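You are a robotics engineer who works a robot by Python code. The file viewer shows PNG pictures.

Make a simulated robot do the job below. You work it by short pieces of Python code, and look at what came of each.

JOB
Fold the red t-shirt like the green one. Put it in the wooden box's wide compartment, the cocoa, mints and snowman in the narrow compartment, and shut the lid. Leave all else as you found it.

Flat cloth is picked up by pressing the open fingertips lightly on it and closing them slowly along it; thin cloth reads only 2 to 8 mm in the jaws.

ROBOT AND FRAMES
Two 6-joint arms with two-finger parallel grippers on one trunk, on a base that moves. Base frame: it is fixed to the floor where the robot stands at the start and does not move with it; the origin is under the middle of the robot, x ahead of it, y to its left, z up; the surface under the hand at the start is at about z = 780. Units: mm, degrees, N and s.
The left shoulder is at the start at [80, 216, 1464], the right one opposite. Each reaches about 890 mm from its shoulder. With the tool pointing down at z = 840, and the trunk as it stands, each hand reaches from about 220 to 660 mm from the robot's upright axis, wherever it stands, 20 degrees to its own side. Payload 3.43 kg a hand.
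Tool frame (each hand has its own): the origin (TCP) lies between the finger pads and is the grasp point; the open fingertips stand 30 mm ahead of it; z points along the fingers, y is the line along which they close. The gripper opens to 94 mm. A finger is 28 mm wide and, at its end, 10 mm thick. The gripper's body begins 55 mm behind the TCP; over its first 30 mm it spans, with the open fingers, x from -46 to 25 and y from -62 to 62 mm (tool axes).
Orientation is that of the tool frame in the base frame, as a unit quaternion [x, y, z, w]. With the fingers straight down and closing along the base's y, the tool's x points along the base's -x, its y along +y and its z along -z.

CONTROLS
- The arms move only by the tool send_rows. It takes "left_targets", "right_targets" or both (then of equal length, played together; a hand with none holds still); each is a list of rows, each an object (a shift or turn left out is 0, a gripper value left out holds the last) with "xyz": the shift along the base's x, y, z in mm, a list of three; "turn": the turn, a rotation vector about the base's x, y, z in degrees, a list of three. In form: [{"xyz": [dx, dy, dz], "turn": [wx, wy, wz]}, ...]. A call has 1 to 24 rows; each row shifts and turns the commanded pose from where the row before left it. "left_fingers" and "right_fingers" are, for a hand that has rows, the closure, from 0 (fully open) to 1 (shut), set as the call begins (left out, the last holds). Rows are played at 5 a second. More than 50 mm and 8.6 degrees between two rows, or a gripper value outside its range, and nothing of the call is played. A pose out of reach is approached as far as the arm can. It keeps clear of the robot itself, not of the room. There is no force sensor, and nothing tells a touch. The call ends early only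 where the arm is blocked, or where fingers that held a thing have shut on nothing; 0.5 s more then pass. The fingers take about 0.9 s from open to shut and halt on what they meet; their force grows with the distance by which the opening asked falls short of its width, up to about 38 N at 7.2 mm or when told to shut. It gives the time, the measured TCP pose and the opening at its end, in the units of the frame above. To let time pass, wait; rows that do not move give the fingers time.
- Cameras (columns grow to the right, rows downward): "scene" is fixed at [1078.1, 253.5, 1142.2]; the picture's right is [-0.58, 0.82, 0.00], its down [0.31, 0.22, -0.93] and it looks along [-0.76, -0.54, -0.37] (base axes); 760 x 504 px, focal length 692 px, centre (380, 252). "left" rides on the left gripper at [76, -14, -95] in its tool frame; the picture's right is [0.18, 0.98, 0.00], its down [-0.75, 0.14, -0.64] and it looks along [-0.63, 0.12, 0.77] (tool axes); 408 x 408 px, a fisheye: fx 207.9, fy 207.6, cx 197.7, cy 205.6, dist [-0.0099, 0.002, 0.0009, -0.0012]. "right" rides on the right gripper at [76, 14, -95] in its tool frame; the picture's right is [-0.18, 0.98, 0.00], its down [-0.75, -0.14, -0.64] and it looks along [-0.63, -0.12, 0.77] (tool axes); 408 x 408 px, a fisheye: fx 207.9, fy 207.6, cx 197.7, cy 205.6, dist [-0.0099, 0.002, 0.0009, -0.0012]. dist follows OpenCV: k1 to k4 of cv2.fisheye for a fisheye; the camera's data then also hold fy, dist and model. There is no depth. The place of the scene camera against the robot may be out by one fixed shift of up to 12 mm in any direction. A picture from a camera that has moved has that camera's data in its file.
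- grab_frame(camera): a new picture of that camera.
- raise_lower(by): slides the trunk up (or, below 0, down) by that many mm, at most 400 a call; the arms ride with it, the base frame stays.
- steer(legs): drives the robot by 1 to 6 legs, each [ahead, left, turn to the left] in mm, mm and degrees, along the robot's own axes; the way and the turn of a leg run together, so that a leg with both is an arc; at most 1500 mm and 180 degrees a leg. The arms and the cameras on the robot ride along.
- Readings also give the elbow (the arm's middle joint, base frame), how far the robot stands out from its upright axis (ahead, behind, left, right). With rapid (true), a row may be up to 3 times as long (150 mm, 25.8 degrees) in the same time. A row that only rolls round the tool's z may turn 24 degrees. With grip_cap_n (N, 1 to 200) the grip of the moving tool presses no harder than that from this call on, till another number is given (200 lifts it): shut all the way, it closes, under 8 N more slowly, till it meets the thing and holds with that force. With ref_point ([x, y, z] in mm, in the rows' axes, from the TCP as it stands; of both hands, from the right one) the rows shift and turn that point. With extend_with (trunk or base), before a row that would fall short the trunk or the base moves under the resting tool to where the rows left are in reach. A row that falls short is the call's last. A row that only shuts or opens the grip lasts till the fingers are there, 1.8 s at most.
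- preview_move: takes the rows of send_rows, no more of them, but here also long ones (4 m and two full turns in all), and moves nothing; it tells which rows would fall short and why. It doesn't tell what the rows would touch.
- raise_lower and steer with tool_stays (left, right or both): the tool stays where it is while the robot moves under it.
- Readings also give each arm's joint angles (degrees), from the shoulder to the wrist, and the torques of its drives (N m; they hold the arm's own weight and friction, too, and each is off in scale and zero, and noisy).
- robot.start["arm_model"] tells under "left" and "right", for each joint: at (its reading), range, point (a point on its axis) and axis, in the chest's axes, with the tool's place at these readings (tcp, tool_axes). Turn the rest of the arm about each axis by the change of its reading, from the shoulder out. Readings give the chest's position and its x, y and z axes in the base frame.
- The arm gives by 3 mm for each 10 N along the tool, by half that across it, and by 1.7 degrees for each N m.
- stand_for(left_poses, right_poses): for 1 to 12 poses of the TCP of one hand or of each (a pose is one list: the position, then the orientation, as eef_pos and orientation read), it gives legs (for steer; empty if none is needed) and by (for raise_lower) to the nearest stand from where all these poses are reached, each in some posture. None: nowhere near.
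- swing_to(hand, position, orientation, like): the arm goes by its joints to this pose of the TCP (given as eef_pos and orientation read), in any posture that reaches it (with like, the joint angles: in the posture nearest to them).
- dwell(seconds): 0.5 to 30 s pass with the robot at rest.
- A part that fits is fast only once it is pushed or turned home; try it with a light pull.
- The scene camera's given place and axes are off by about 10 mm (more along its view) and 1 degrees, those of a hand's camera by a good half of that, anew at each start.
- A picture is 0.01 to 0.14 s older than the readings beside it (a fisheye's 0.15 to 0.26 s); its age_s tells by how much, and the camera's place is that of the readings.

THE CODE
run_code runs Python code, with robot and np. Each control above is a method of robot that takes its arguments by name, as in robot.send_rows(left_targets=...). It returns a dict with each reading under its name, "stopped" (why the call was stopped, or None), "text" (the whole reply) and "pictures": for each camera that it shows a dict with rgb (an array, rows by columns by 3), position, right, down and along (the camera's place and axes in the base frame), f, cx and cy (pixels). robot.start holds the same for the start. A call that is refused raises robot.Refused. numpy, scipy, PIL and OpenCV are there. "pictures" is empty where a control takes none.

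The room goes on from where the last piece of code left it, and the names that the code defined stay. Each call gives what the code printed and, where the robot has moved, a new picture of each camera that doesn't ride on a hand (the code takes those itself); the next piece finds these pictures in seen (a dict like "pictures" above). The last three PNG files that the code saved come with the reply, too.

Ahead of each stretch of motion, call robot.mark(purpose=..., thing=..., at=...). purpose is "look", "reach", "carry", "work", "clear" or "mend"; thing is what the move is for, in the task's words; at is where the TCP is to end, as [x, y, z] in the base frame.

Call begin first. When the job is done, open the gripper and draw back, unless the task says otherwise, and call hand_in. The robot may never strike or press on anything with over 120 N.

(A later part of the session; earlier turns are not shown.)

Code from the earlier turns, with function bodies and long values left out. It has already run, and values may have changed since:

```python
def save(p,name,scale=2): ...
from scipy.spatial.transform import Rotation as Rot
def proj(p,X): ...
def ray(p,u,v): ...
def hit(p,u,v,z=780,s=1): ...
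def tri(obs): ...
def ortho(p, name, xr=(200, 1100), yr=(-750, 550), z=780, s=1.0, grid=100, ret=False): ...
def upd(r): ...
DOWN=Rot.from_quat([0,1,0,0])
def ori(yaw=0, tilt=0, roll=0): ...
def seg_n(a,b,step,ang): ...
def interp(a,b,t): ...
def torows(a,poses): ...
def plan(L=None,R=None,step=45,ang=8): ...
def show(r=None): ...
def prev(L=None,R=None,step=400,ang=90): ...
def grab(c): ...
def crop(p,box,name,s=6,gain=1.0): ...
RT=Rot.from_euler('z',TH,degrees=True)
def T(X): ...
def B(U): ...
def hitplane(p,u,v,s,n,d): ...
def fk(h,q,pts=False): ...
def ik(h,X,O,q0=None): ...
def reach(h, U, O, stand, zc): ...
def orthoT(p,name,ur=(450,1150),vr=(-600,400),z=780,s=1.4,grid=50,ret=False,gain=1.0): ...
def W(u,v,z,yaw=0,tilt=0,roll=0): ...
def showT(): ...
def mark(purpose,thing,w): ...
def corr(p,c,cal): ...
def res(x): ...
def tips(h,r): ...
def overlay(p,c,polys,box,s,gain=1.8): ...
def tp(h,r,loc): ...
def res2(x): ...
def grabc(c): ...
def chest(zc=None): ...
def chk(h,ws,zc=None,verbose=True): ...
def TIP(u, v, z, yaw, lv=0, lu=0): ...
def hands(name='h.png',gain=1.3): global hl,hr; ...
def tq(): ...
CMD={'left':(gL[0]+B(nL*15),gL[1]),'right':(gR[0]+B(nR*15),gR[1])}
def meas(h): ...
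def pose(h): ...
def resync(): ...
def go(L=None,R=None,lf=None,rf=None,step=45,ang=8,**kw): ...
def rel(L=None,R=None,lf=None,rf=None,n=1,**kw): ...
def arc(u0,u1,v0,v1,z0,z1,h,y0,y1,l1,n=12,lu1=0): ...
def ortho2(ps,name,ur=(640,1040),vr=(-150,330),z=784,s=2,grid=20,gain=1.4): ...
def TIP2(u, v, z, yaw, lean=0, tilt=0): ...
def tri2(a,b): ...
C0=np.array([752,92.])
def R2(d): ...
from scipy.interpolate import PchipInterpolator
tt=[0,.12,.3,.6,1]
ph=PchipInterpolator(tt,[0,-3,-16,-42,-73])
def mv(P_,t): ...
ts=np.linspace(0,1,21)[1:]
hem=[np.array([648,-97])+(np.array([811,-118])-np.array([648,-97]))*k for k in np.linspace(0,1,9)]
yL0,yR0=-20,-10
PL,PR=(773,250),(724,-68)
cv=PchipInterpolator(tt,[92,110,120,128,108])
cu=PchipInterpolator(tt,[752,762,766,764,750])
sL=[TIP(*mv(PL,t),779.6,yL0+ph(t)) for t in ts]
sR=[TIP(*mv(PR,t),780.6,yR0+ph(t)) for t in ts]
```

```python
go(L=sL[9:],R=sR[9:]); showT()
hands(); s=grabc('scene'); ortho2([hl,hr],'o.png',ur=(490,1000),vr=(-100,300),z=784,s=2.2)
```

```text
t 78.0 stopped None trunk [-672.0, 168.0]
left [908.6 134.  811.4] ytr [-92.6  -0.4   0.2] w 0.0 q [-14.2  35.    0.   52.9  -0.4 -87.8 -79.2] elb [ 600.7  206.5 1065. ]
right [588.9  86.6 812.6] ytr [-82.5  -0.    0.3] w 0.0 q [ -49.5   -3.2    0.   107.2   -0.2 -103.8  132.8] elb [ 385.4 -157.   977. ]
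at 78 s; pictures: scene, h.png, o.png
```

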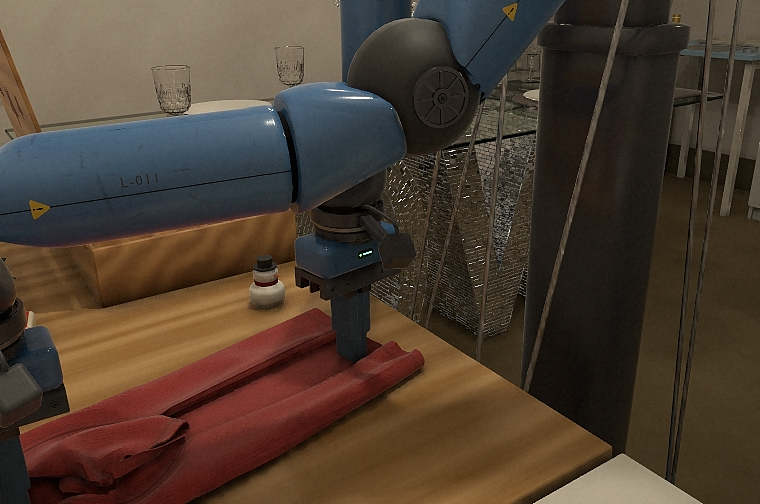

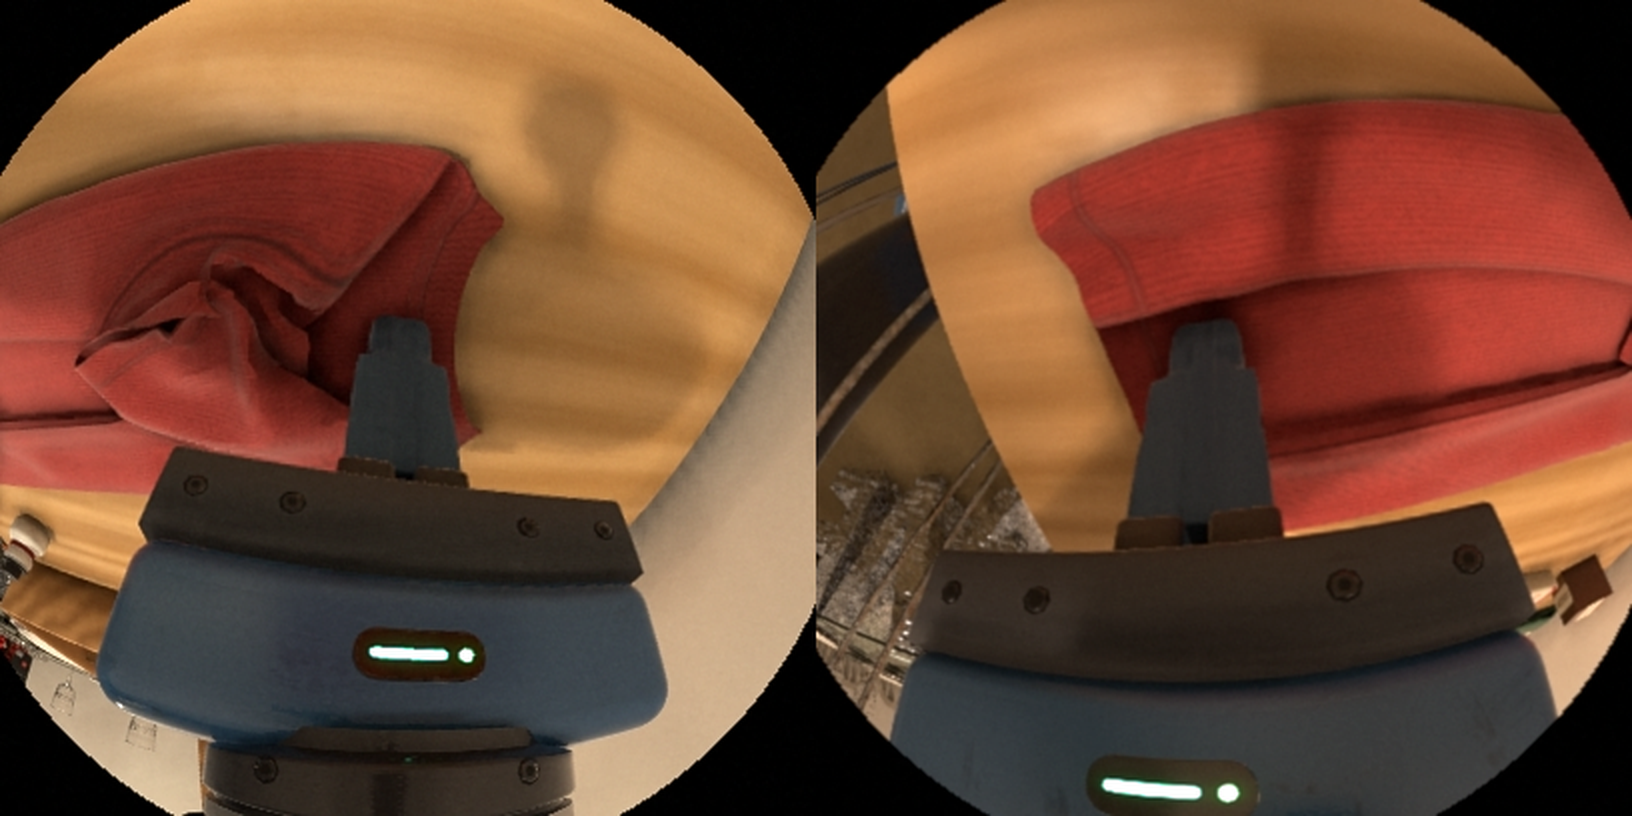

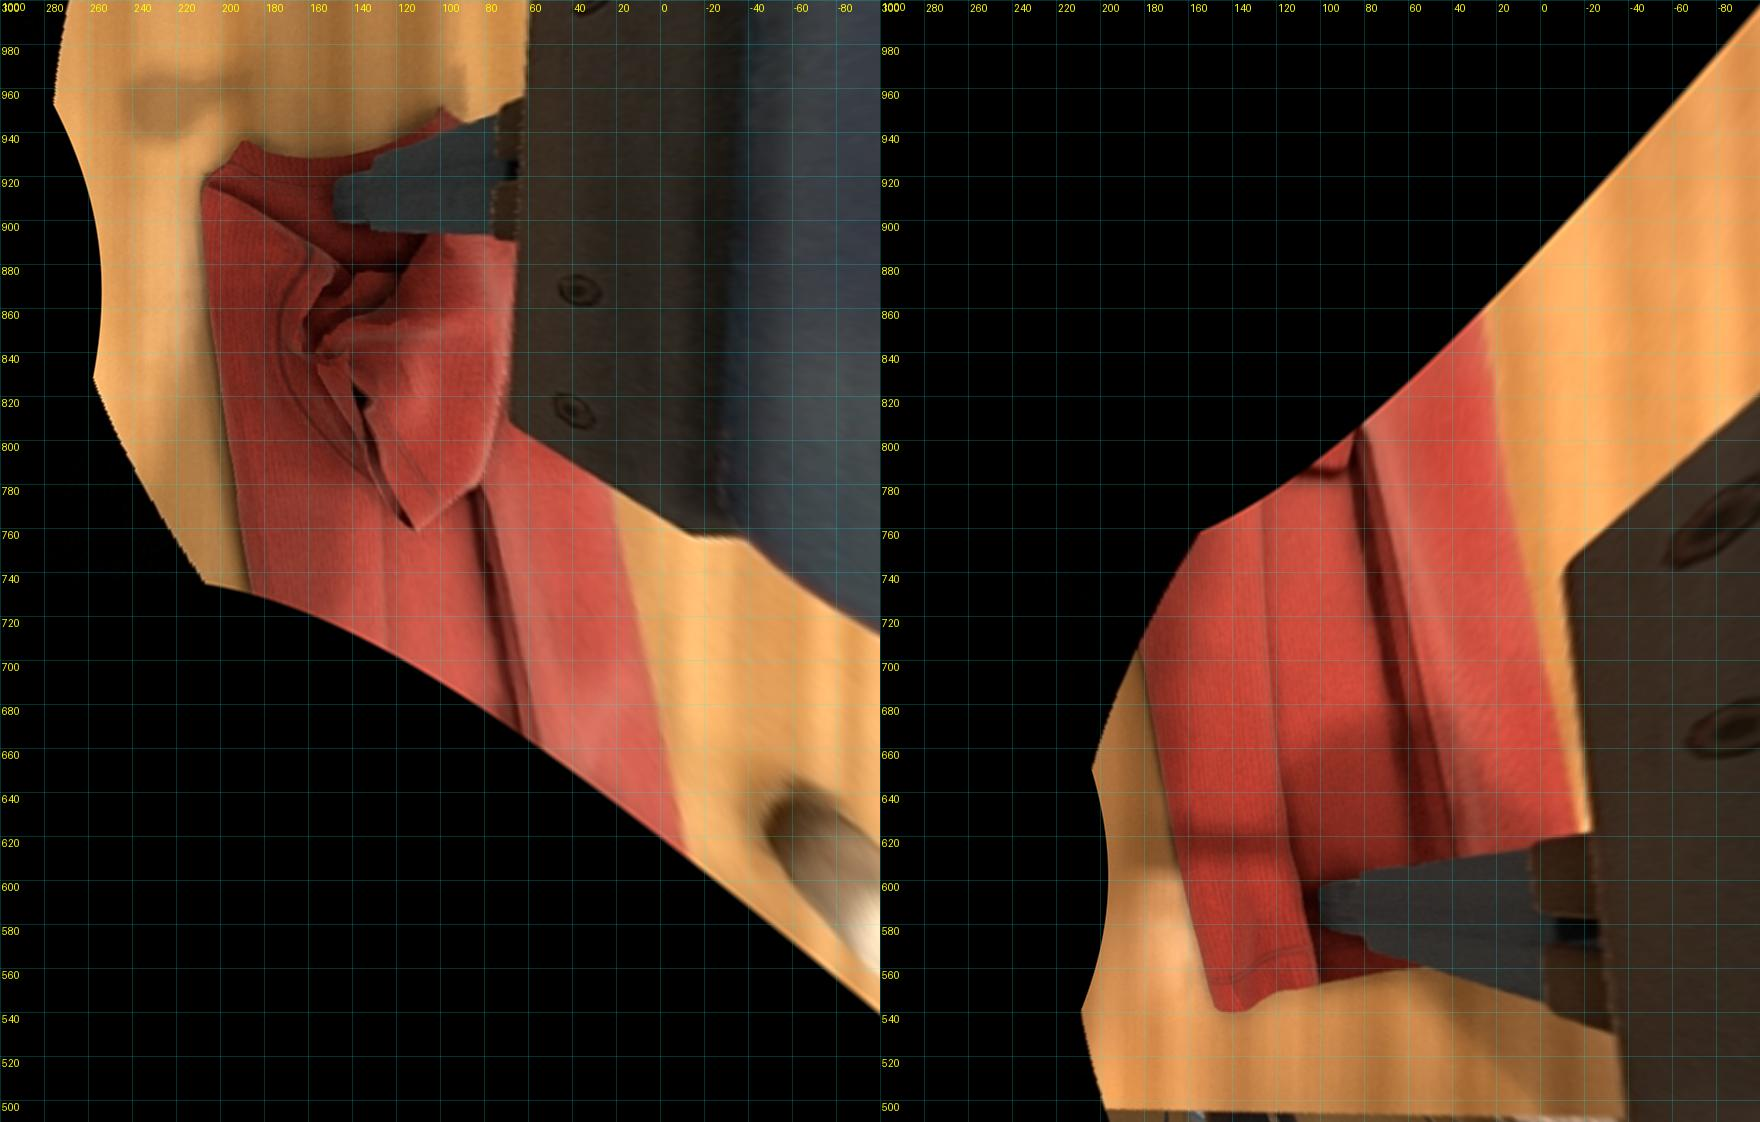

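```python
Lp=[TIP2(908,138,812,-90),TIP2(905,165,860,-80),TIP2(905,185,865,-70),TIP2(910,194,858,-60,-3,5)]
Rp=[TIP2(595,80,815,-76),TIP2(660,30,862,-35),TIP2(790,30,870,25),TIP2(922,56,858,80,3,5)]
print(chk('left',Lp,None,False),chk('right',Rp,None,False))
mark('reach','red t-shirt',Lp[-1])
go(L=Lp[:1],R=Rp[:1],step=32)
go(L=Lp[1:],R=Rp[1:],lf=0.55,rf=0.55,ang=8.5)
upd(robot.raise_lower(by=-35)); resync(); showT()
hands(); s=grabc('scene'); ortho2([hl,hr],'o.png',ur=(820,1000),vr=(0,250),z=785,s=3.6,grid=10,gain=1.6)
orthoT(s,'c.png',ur=(500,900),vr=(-100,260),z=785,s=2.5,grid=20,gain=1.7)
```

```text
[0. 0. 0. 0.] [ 0. 10.  0.  0.]
OFF left 37.814486456538944 t: 80.3
left_eef_pos: [905.2, -167.7, 881.5]
left_orientation: [0.779, 0.627, 0.004, 0.002]
left_grip_width: 42.8
left_joint angles: [-11.6, 32.8, 0.0, 69.3, -0.3, -101.8, -71.2]
left_joint torques: [1.01, 13.88, 0.28, 6.25, -0.1, -0.13, -0.04]
left_elbow: [632.0, -3.0, 1056.0]
right_eef_pos: [614.7, -181.6, 876.0]
right_orientation: [0.564, 0.826, 0.002, 0.001]
right_grip_width: 42.2
right_joint 
OFF right 284.08209373440906 t: 80.3
left_eef_pos: [905.2, -167.7, 881.5]
left_orientation: [0.779, 0.627, 0.004, 0.002]
left_grip_width: 42.8
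left_joint angles: [-11.6, 32.8, 0.0, 69.3, -0.3, -101.8, -71.2]
left_joint torques: [1.01, 13.88, 0.28, 6.25, -0.1, -0.13, -0.04]
left_elbow: [632.0, -3.0, 1056.0]
right_eef_pos: [614.7, -181.6, 876.0]
right_orientation: [0.564, 0.826, 0.002, 0.001]
right_grip_width: 42.2
right_joint 
t 81.3 stopped None trunk [-637.0, 203.0]
left [905.9 159.6 846.6] ytr [-82.   -0.2   0.5] w 42.8 q [ -11.7   32.8    0.    69.3   -0.3 -101.8  -71.2] elb [ 592.1  218.2 1021. ]
right [638.8  45.6 840.7] ytr [-48.2  -0.    0.3] w 42.2 q [ -38.4    0.     0.   115.3    0.  -115.    87.4] elb [ 404.  -146.8  944. ]
at 81 s; pictures: scene, h.png, o.png, c.png
```

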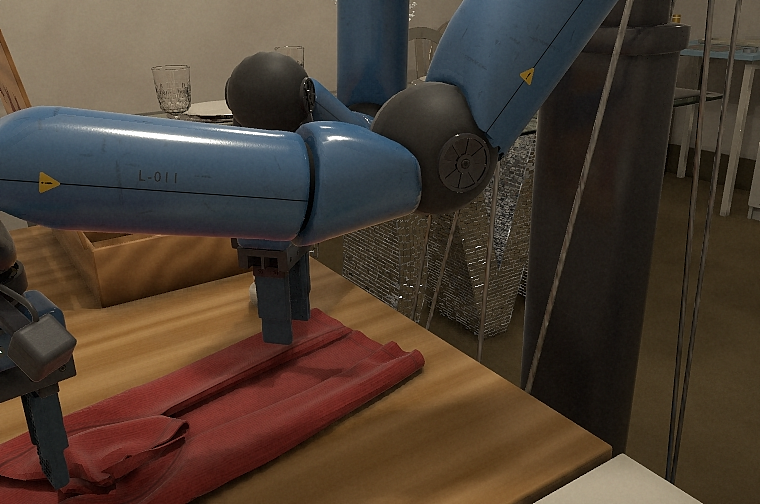

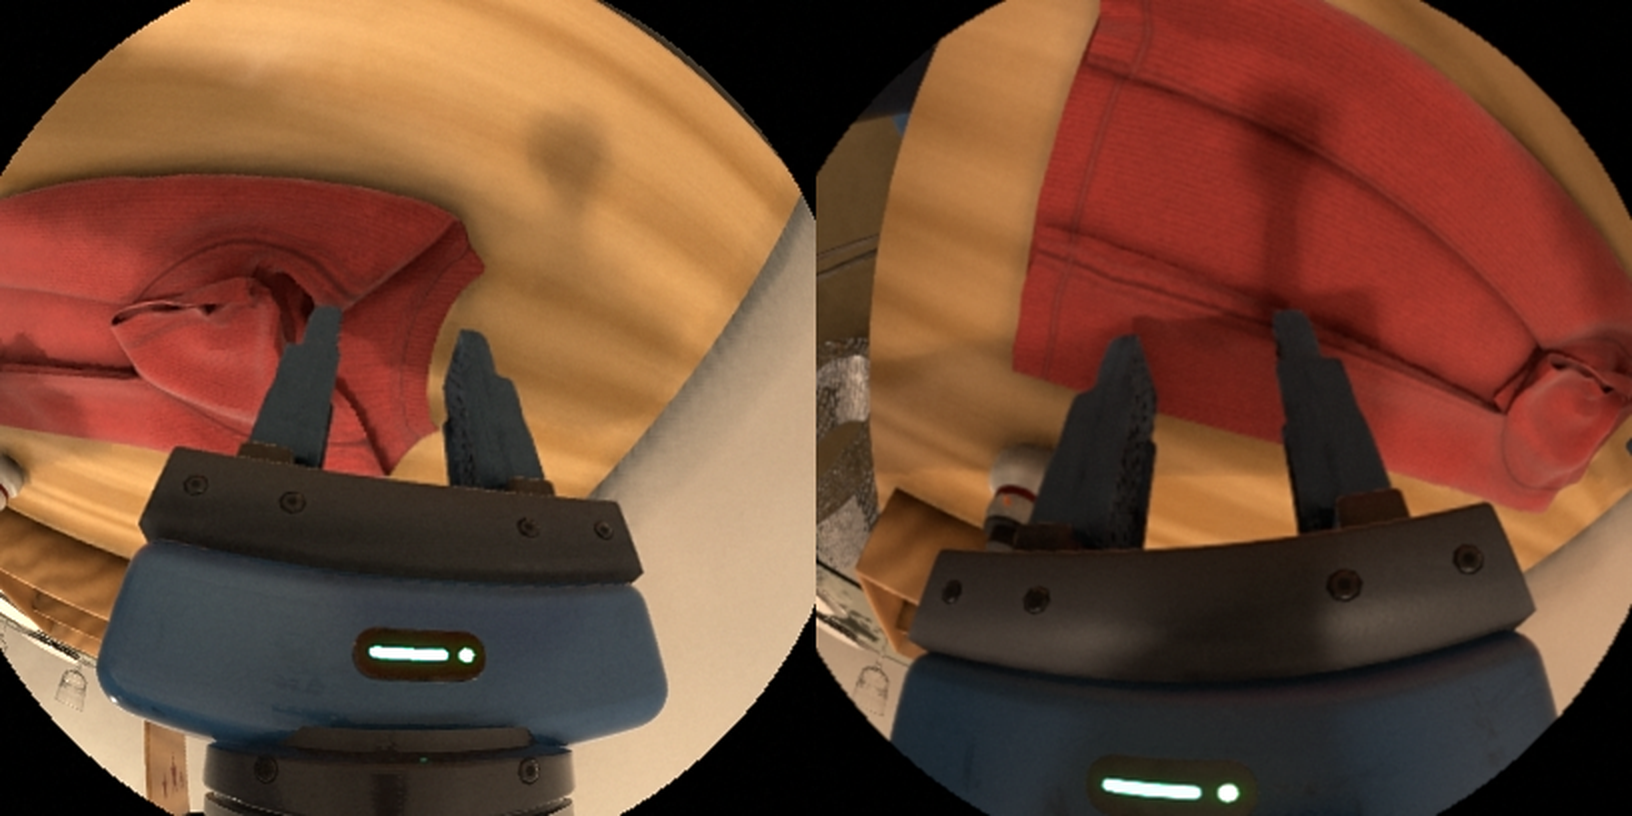

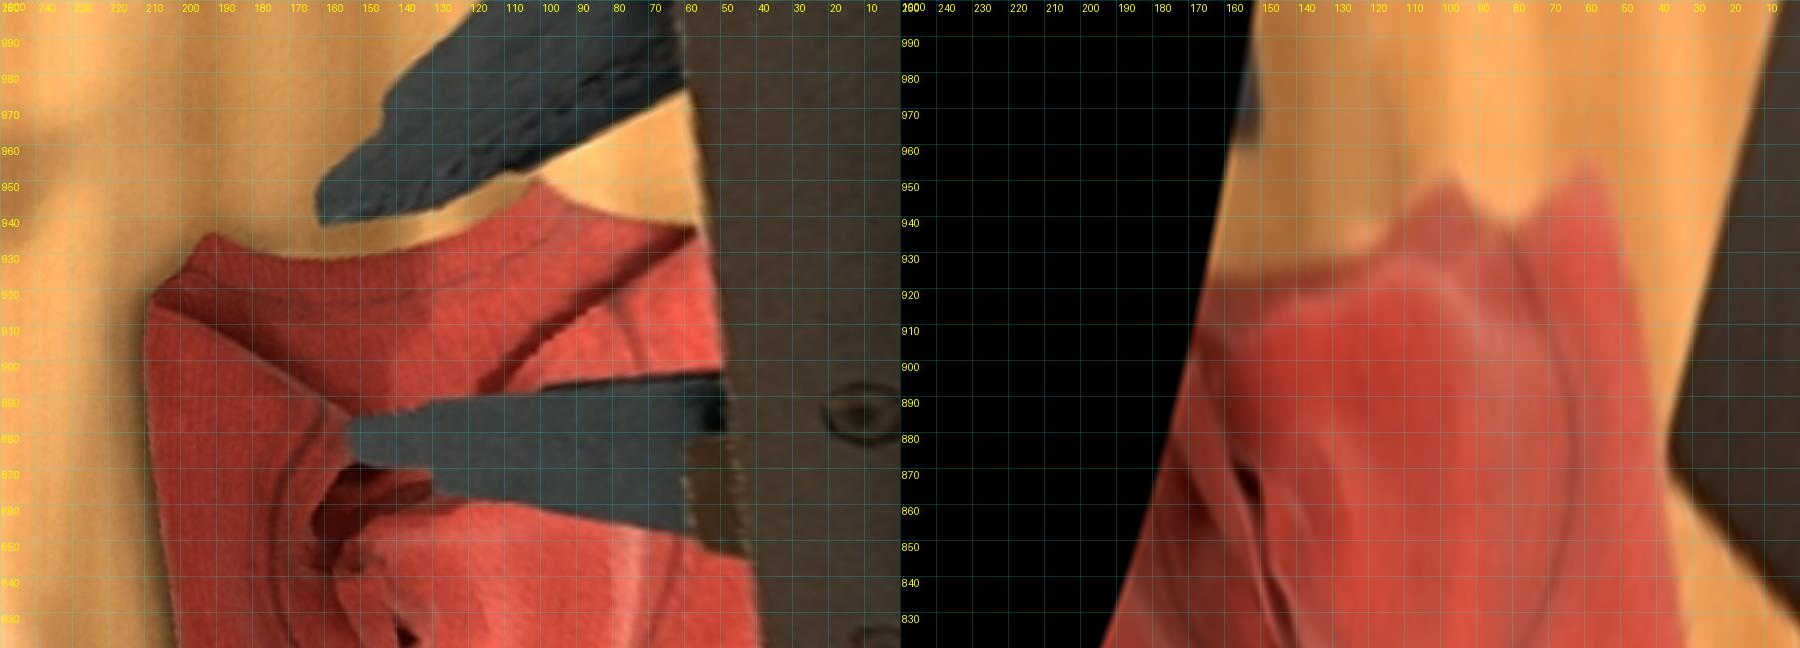

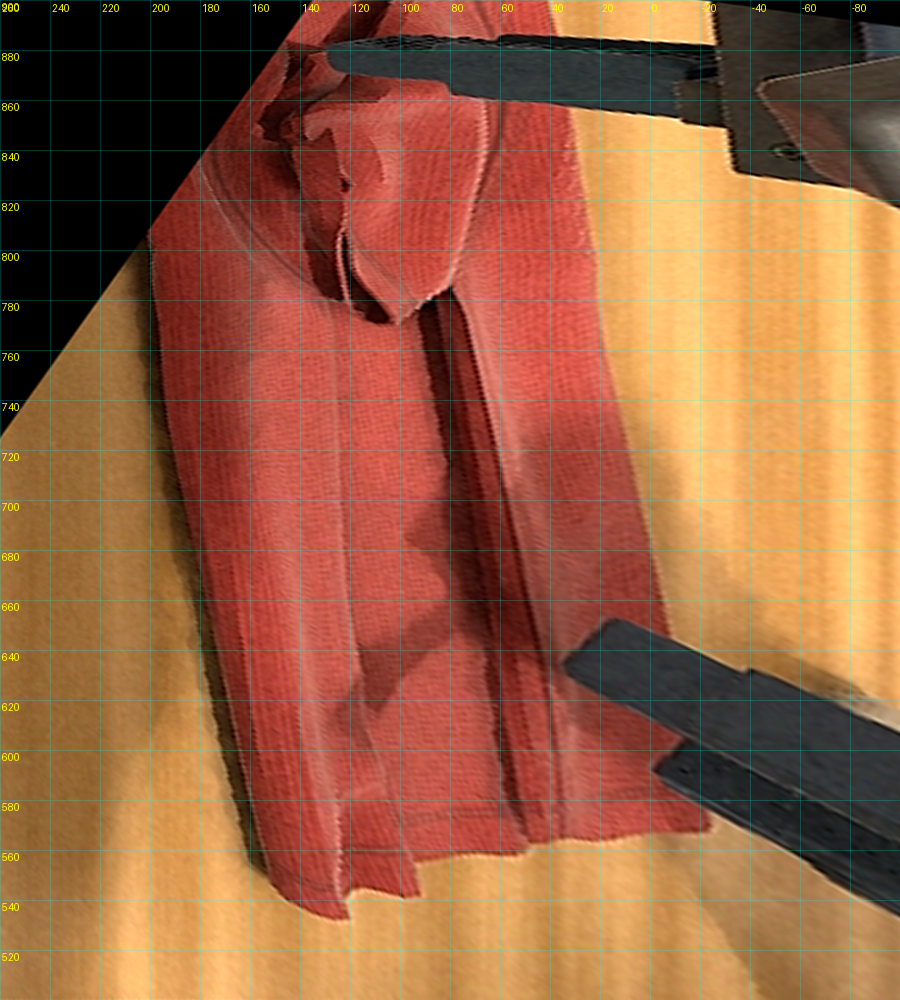

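```python
_go=go
def go(L=None,R=None,lf=None,rf=None,step=45,ang=8,force=False,**kw):
    for h,w in(('left',L),('right',R)):
        if w is not None and not force:
            ws=[CMD[h]]+list(w); mid=[]
            for a,b in zip(ws[:-1],ws[1:]): mid+=[interp(a,b,.5),b]
            e=chk(h,mid,None,False)
            if e.max()>1: raise RuntimeError(f'{h} out of reach {e}')
    r=_go(L,R,lf,rf,step,ang,**kw)
    if r['stopped'] or any(w is not None and np.linalg.norm(meas(h)[0]-CMD[h][0])>8 for h,w in(('left',L),('right',R))):
        print(r['text']); resync(); raise RuntimeError('fell short')
    return r
Lp=[TIP2(907,172,818,-76),TIP2(910,186,818,-68,-2,3),TIP2(912,195,815,-60,-4,5)]
Rp=[TIP(690,20,826,-22,-12),TIP(810,15,835,30,-4),TIP2(922,58,818,80,4,5)]
go(L=Lp,R=Rp,ang=8.5); showT()
hands(); s=grabc('scene'); ortho2([hl,hr],'o.png',ur=(820,1000),vr=(0,250),z=786,s=3.6,grid=10,gain=1.6)
```

```text
t 85.4 stopped None trunk [-637.0, 203.0]
left [911.9 198.5 844.7] ytr [-59.6   5.1  -4.4] w 42.8 q [  -4.9   33.3    0.    67.8    6.8 -101.8  -54.4] elb [ 598.1  245.  1023. ]
right [923.6  54.7 848. ] ytr [80.2  5.3  4.1] w 42.2 q [-19.2  43.6   0.   50.    6.6 -94.5 -59.9] elb [ 634.6  -75.5 1069. ]
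at 85 s; pictures: scene, h.png, o.png
```

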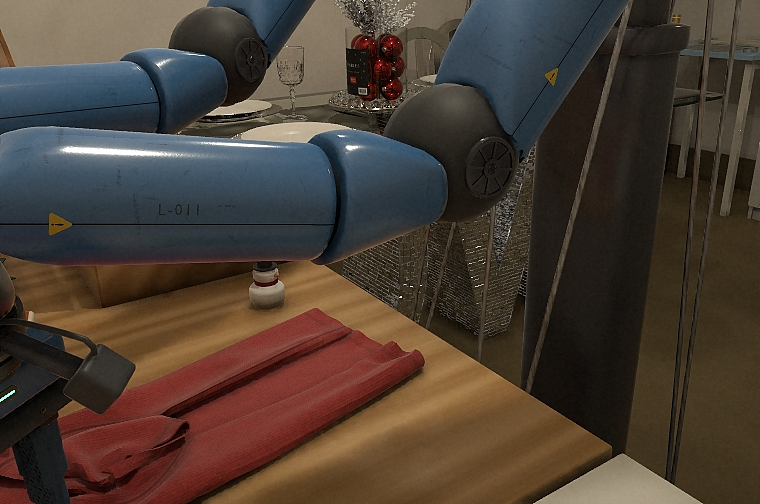

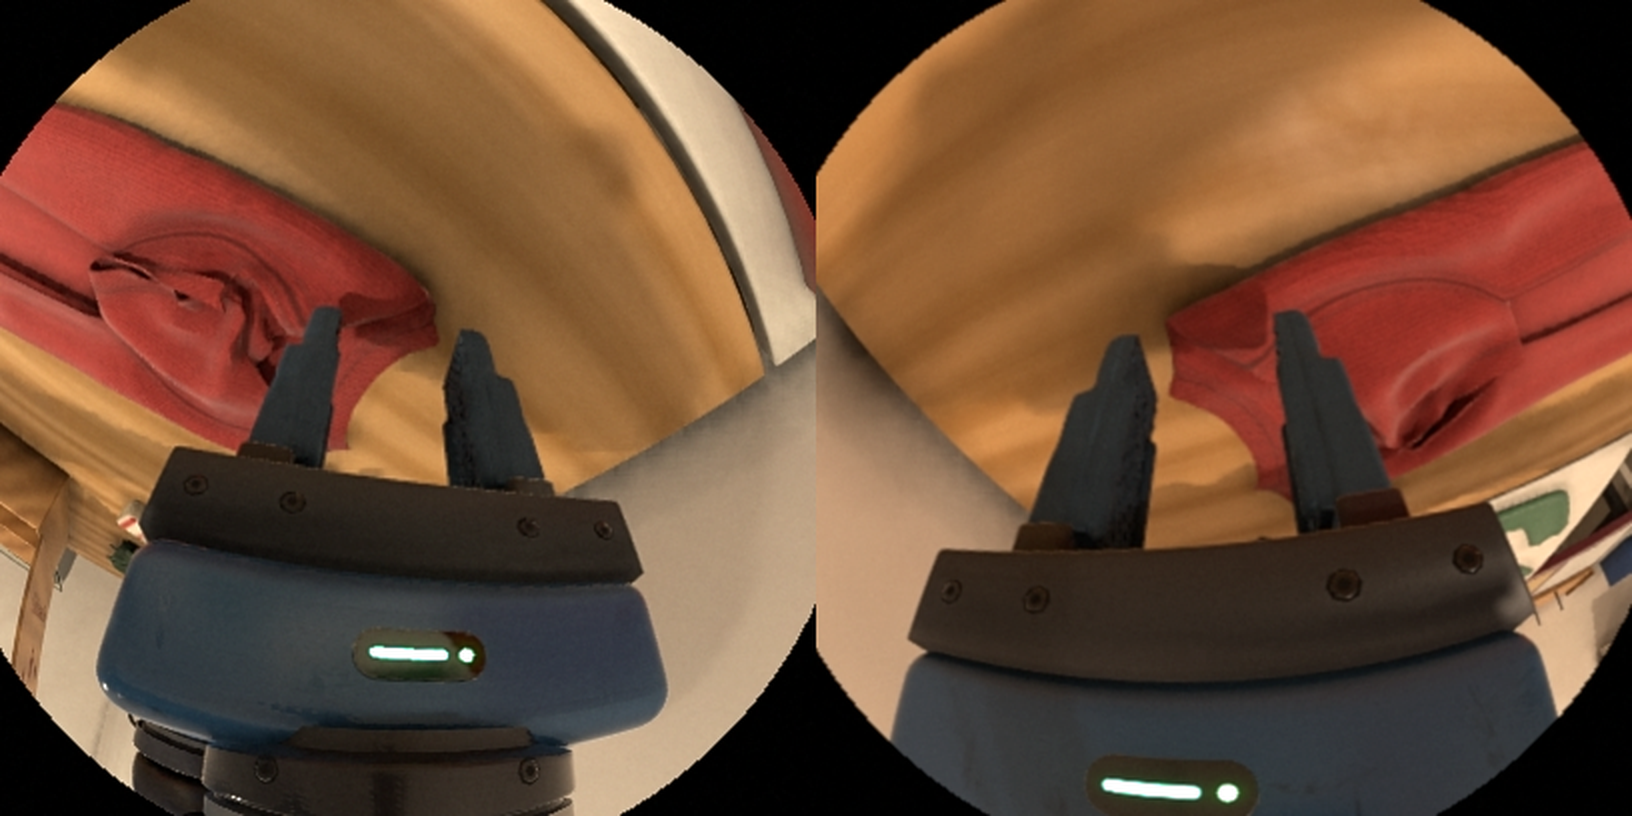

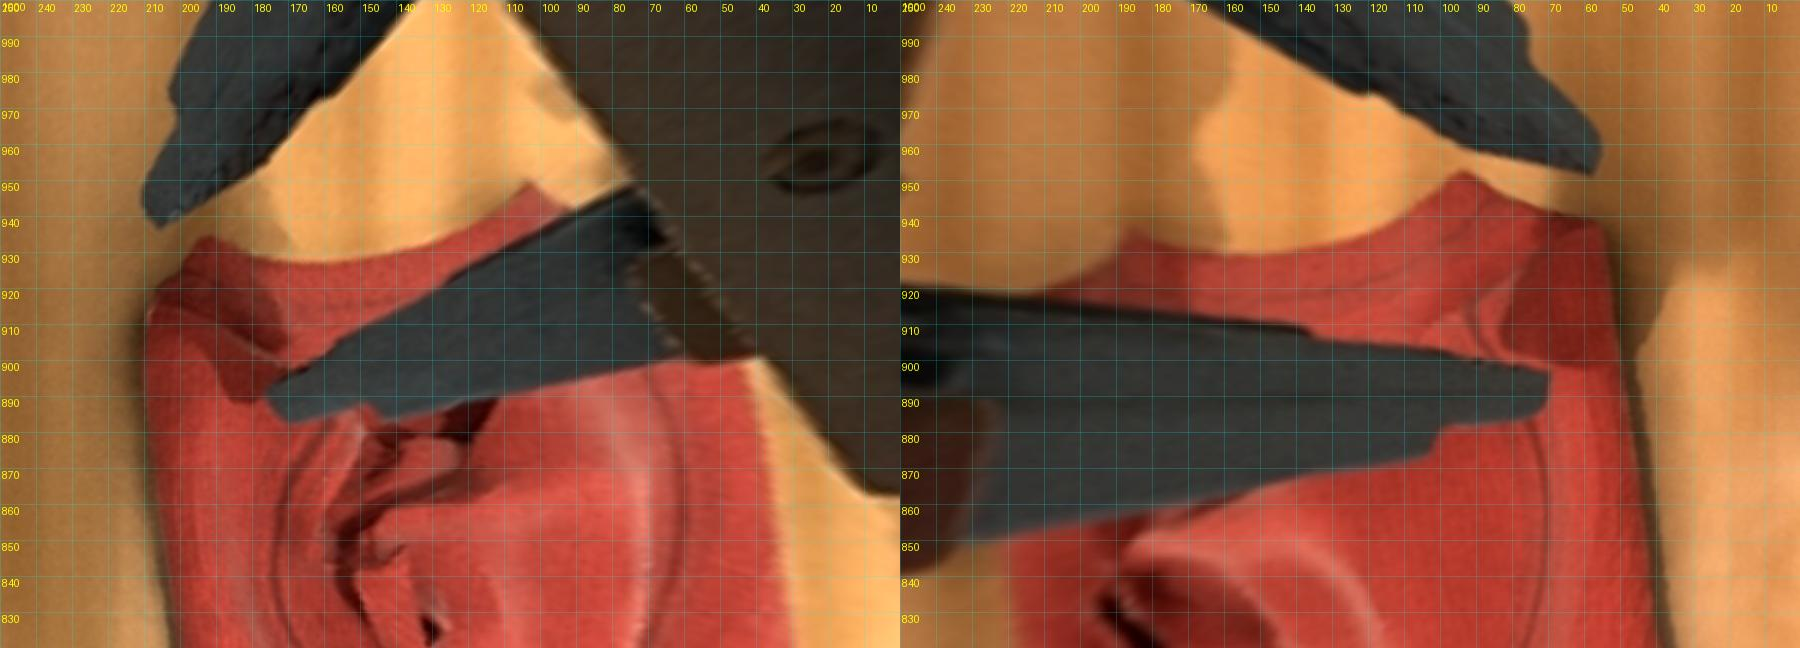

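```python
gL=TIP2(912.5,194.5,782.3,-60,-5,5);gR=TIP2(926,66,782.3,80,5,5)
go(L=[TIP2(912.5,194.5,793,-60,-5,5),gL],R=[TIP2(926,66,793,80,5,5),gR],rf=0.635,step=[13,5.5]); showT(); tq()
hands('a.png')
nL=np.array([-.866,-.5,0]);nR=np.array([-.985,.174,0])
rel(nL*6.5+[0,0,.5],nR*5.5+[0,0,.4],0.70,0.75); rel(nL*6.5+[0,0,.5],nR*5+[0,0,.4],0.84,0.86); rel(nL*5,nR*4,1.0,1.0,n=2); showT(); tq()
hands()
```

```text
t 86.8 stopped None trunk [-637.0, 203.0]
left [913.2 198.3 813.7] ytr [-59.5   5.1  -5.5] w 42.8 q [ -4.7  34.2   0.   60.6   7.3 -96.5 -55.1] elb [ 603.1  245.8 1027. ]
right [928.7  63.4 814.1] ytr [80.1  5.1  4.9] w 34.0 q [-19.7  48.7   0.   34.    6.8 -84.4 -60.5] elb [ 652.3  -65.7 1095. ]
{'left': [0.7, 12.57, 0.17, 5.08, 0.02, -0.18, 0.0], 'right': [-0.82, 18.41, 0.54, 7.23, 0.03, -0.05, -0.15]}
t 89.7 stopped None trunk [-637.0, 203.0]
left [897.6 188.7 814.5] ytr [-59.9   4.9  -5.5] w 5.4 q [ -5.9  31.2   0.   65.9   7.3 -98.7 -54.1] elb [ 587.4  242.1 1015. ]
right [914.3  65.7 815.2] ytr [80.1  5.1  4.7] w 4.8 q [-20.4  43.9   0.   43.4   6.8 -88.8 -59.4] elb [ 634.4  -69.2 1071. ]
{'left': [0.06, 11.77, 0.52, 4.95, 0.08, -0.04, 0.03], 'right': [-0.42, 16.91, 0.35, 5.81, 0.15, 0.0, -0.21]}
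at 90 s; pictures: scene, a.png, h.png
```

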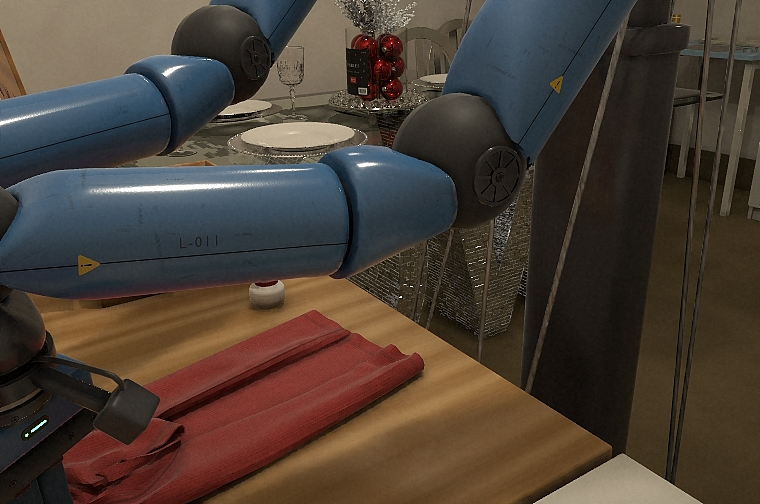

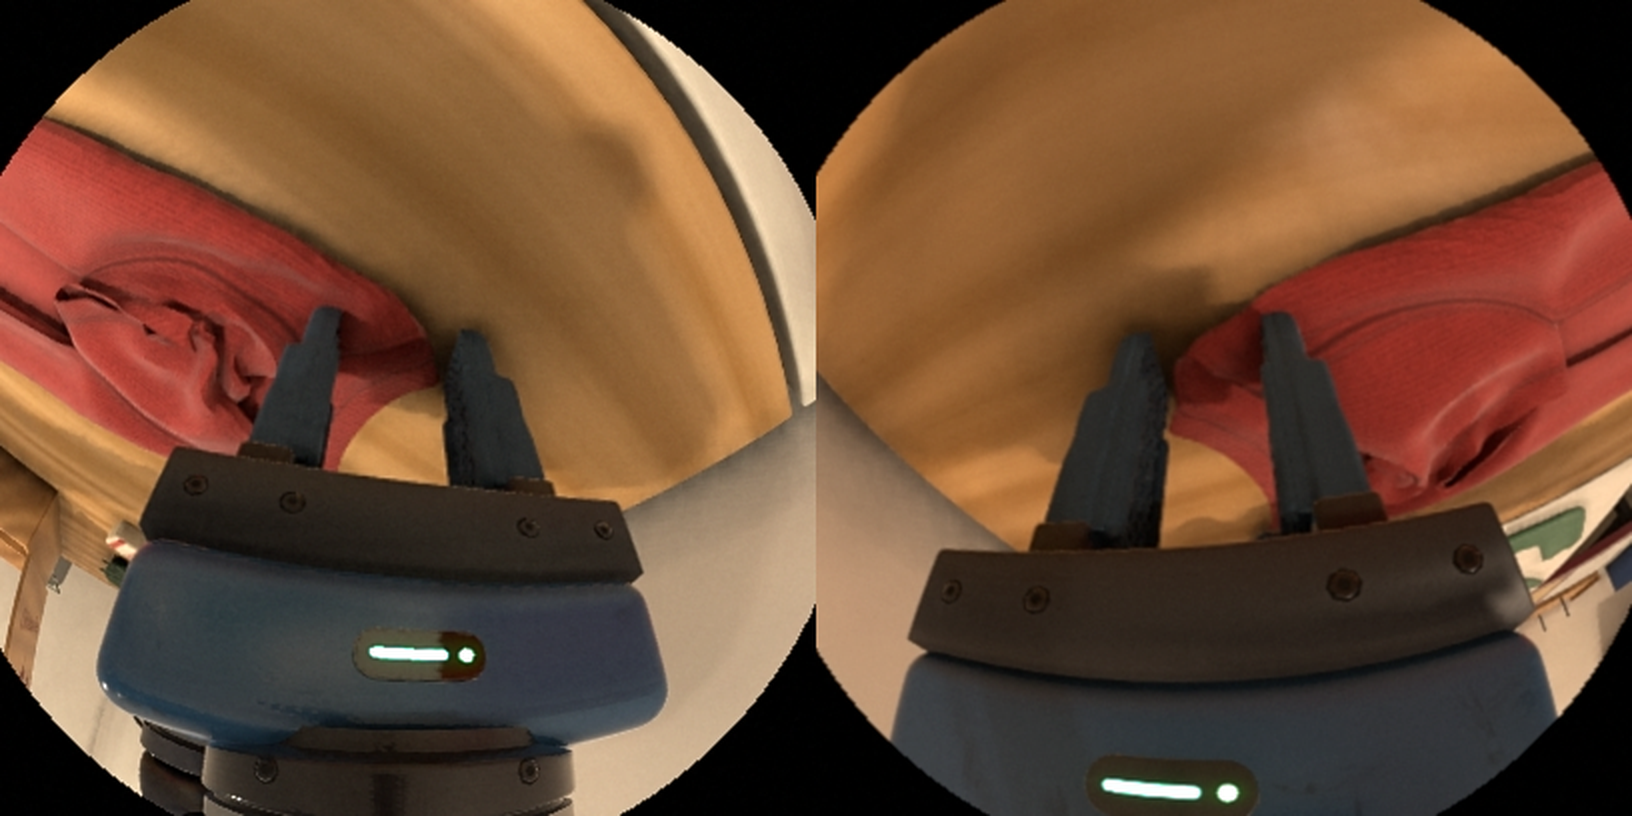

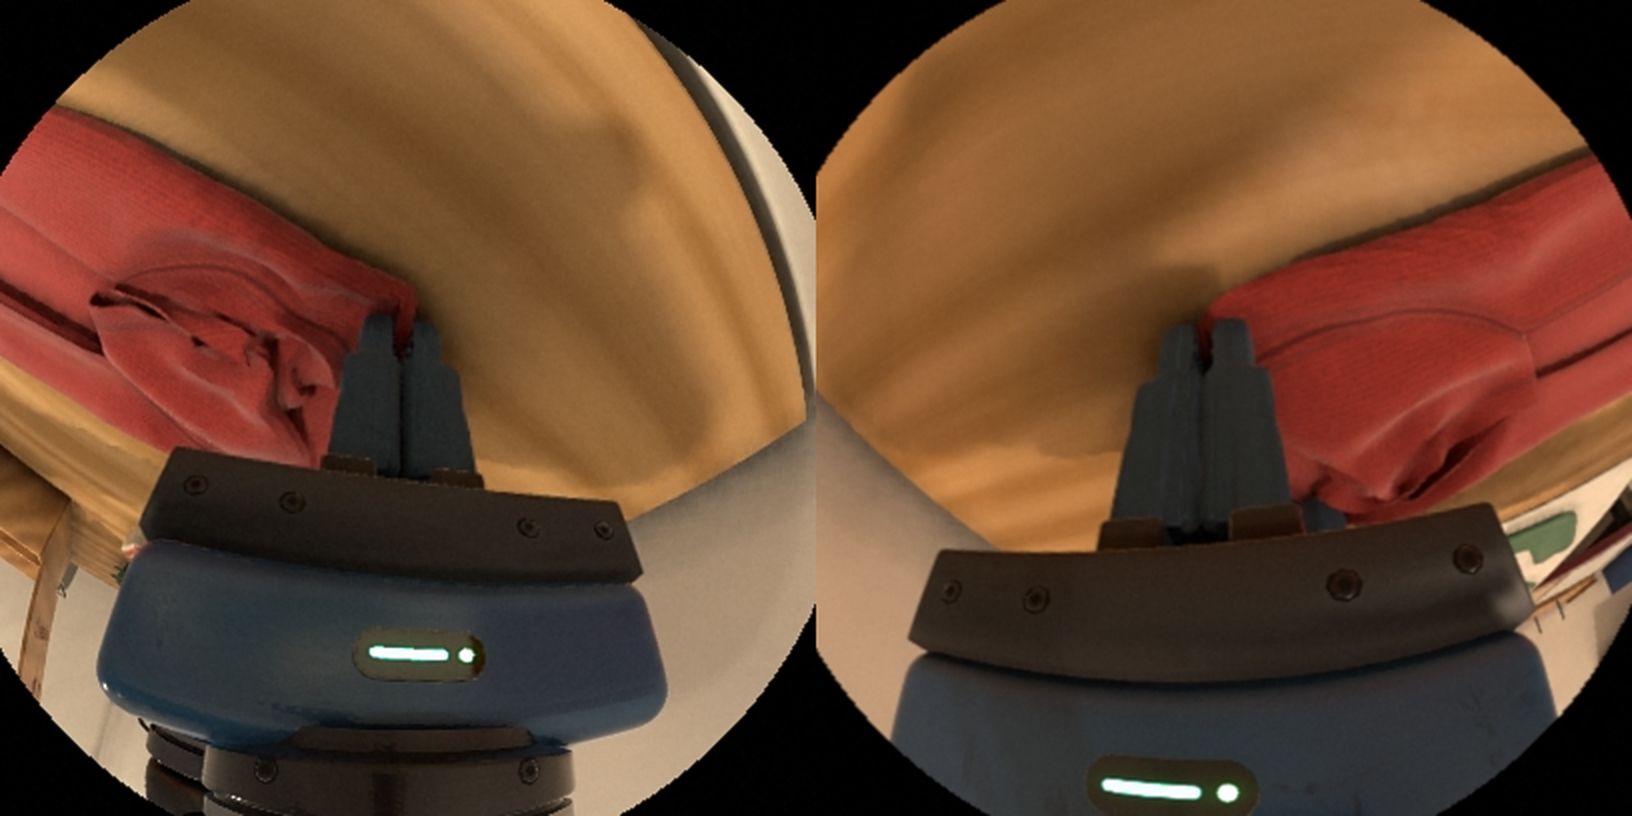

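```python
phi=9.6; A_=np.array([np.cos(np.radians(phi)),np.sin(np.radians(phi))]); B_=np.array([-A_[1],A_[0]]); H0=np.array([557.5,68.5])
def FP(h,s_,z,dl,lam,tilt=6,half=60,lean=0):
    sg=1 if h=='left' else -1
    p=H0+A_*s_+B_*half*sg
    O=RT*Rot.from_euler('z',phi,degrees=True)*Rot.from_euler('y',-lam,degrees=True)*Rot.from_euler('z',sg*(-90+dl),degrees=True)*Rot.from_euler('y',-tilt,degrees=True)*Rot.from_euler('x',-sg*lean,degrees=True)*DOWN
    return (B([p[0],p[1],z])-O.apply([0,0,30]),O)
pth=[(335,804,18,2,6,59,3),(270,866,12,16,6,60,0),(183,941,0,34,7,60,0),(105,876,-10,34,8,60,0),(30,808,-18,28,8,60,0)]
Lp=[FP('left',*p) for p in pth];Rp=[FP('right',*p) for p in pth]
chk('left',Lp);chk('right',Rp)
r=prev(L=Lp,R=Rp,step=60,ang=20)
```

```text
left [876.9 185.9 833.8] q [  -6.8   25.1    0.    79.4    6.3 -101.7  -55.3] err 0.0 elb [554.5 241.8 993.6] wr [ 869.5  208.7 1037.4]
left [804.5 174.2 894.5] q [ -12.4    8.7    0.   113.1   -0.6 -103.6  -57.9] err 0.0 elb [457.8 243.  953.5] wr [ 741.4  184.9 1089.3]
left [710.9 159.  965.7] q [ -23.9   -7.3    0.   141.   -11.5 -100.5  -65. ] err 0.0 elb [359.8 265.  941.9] wr [ 594.6  164.8 1134.4]
left [634.6 146.6 901. ] q [-35.2 -23.9   0.  141.1 -15.8 -87.5 -61.9] err 0.0 elb [275.1 325.2 959.8] wr [ 522.   156.1 1072.1]
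left [563.8 134.4 834.8] q [-48.4 -32.3   0.  135.8 -16.8 -82.9 -53.6] err 0.0 elb [259.1 381.1 979.9] wr [ 473.   146.7 1018.3]
right [897.7  62.7 833.8] q [-20.9  36.2   0.   60.7   6.3 -94.6 -59.5] err 0.0 elb [ 601.2  -79.6 1035.7] wr [ 898.1   38.8 1037.4]
right [825.5  49.9 894.5] q [ -24.8   16.9    0.   101.5    1.  -100.3  -62.5] err 0.0 elb [ 501.7 -109.1  970.3] wr [ 769.3   19.2 1089.3]
right [732.1  33.5 965.7] q [-31.8   0.4   0.  132.8  -6.1 -99.  -71.9] err 0.0 elb [ 407.8 -148.7  944. ] wr [ 624.1  -10.1 1134.4]
right [655.9  20.1 901. ] q [-38.2 -16.2   0.  135.7  -8.2 -87.  -75. ] err 0.0 elb [ 323.8 -211.1  947.7] wr [ 552.7  -25.8 1072.1]
right [585.1   8.3 834.8] q [-46.  -26.3   0.  132.5  -8.9 -81.2 -73.3] err 0.0 elb [ 287.4 -262.7  964.7] wr [ 503.3  -33.  1018.2]
every row is in reach
at 90 s; pictures: scene
```

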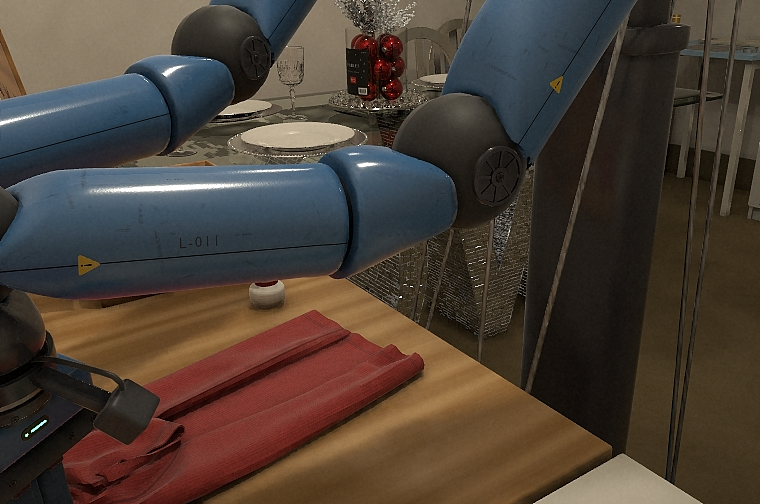

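```python
X,O=Rp[-1];print('right cam at landing',T(X+O.apply([76,14,-95])),'body',[T(X+O.apply([25,y,-55])) for y in(62,-62)])
mark('work','red t-shirt',Lp[-1])
go(L=Lp[:4],R=Rp[:4],step=[14,20,20,20]); showT()
hands(); s=grabc('scene'); crop(s,(130,200,530,504),'s.png',3.5,1.7)
```

```text
right cam at landing [573.4 -83.4 915.1] body [array([527.2, -52.2, 856.9]), array([623.5,   3. , 912.2])]
t 94.2 stopped None trunk [-637.0, 203.0]
left [633.8 146.9 900.4] ytr [-92.7   1.2  33. ] w 3.7 q [-35.4 -23.9   0.  141.2 -15.8 -87.9 -61.4] elb [275.6 325.1 960. ]
right [656.4  20.2 901.9] ytr [112.5   1.3 -33.3] w 4.4 q [-37.9 -16.1   0.  135.9  -7.8 -87.3 -75.3] elb [ 324.3 -210.8  948. ]
at 94 s; pictures: scene, h.png, s.png
```

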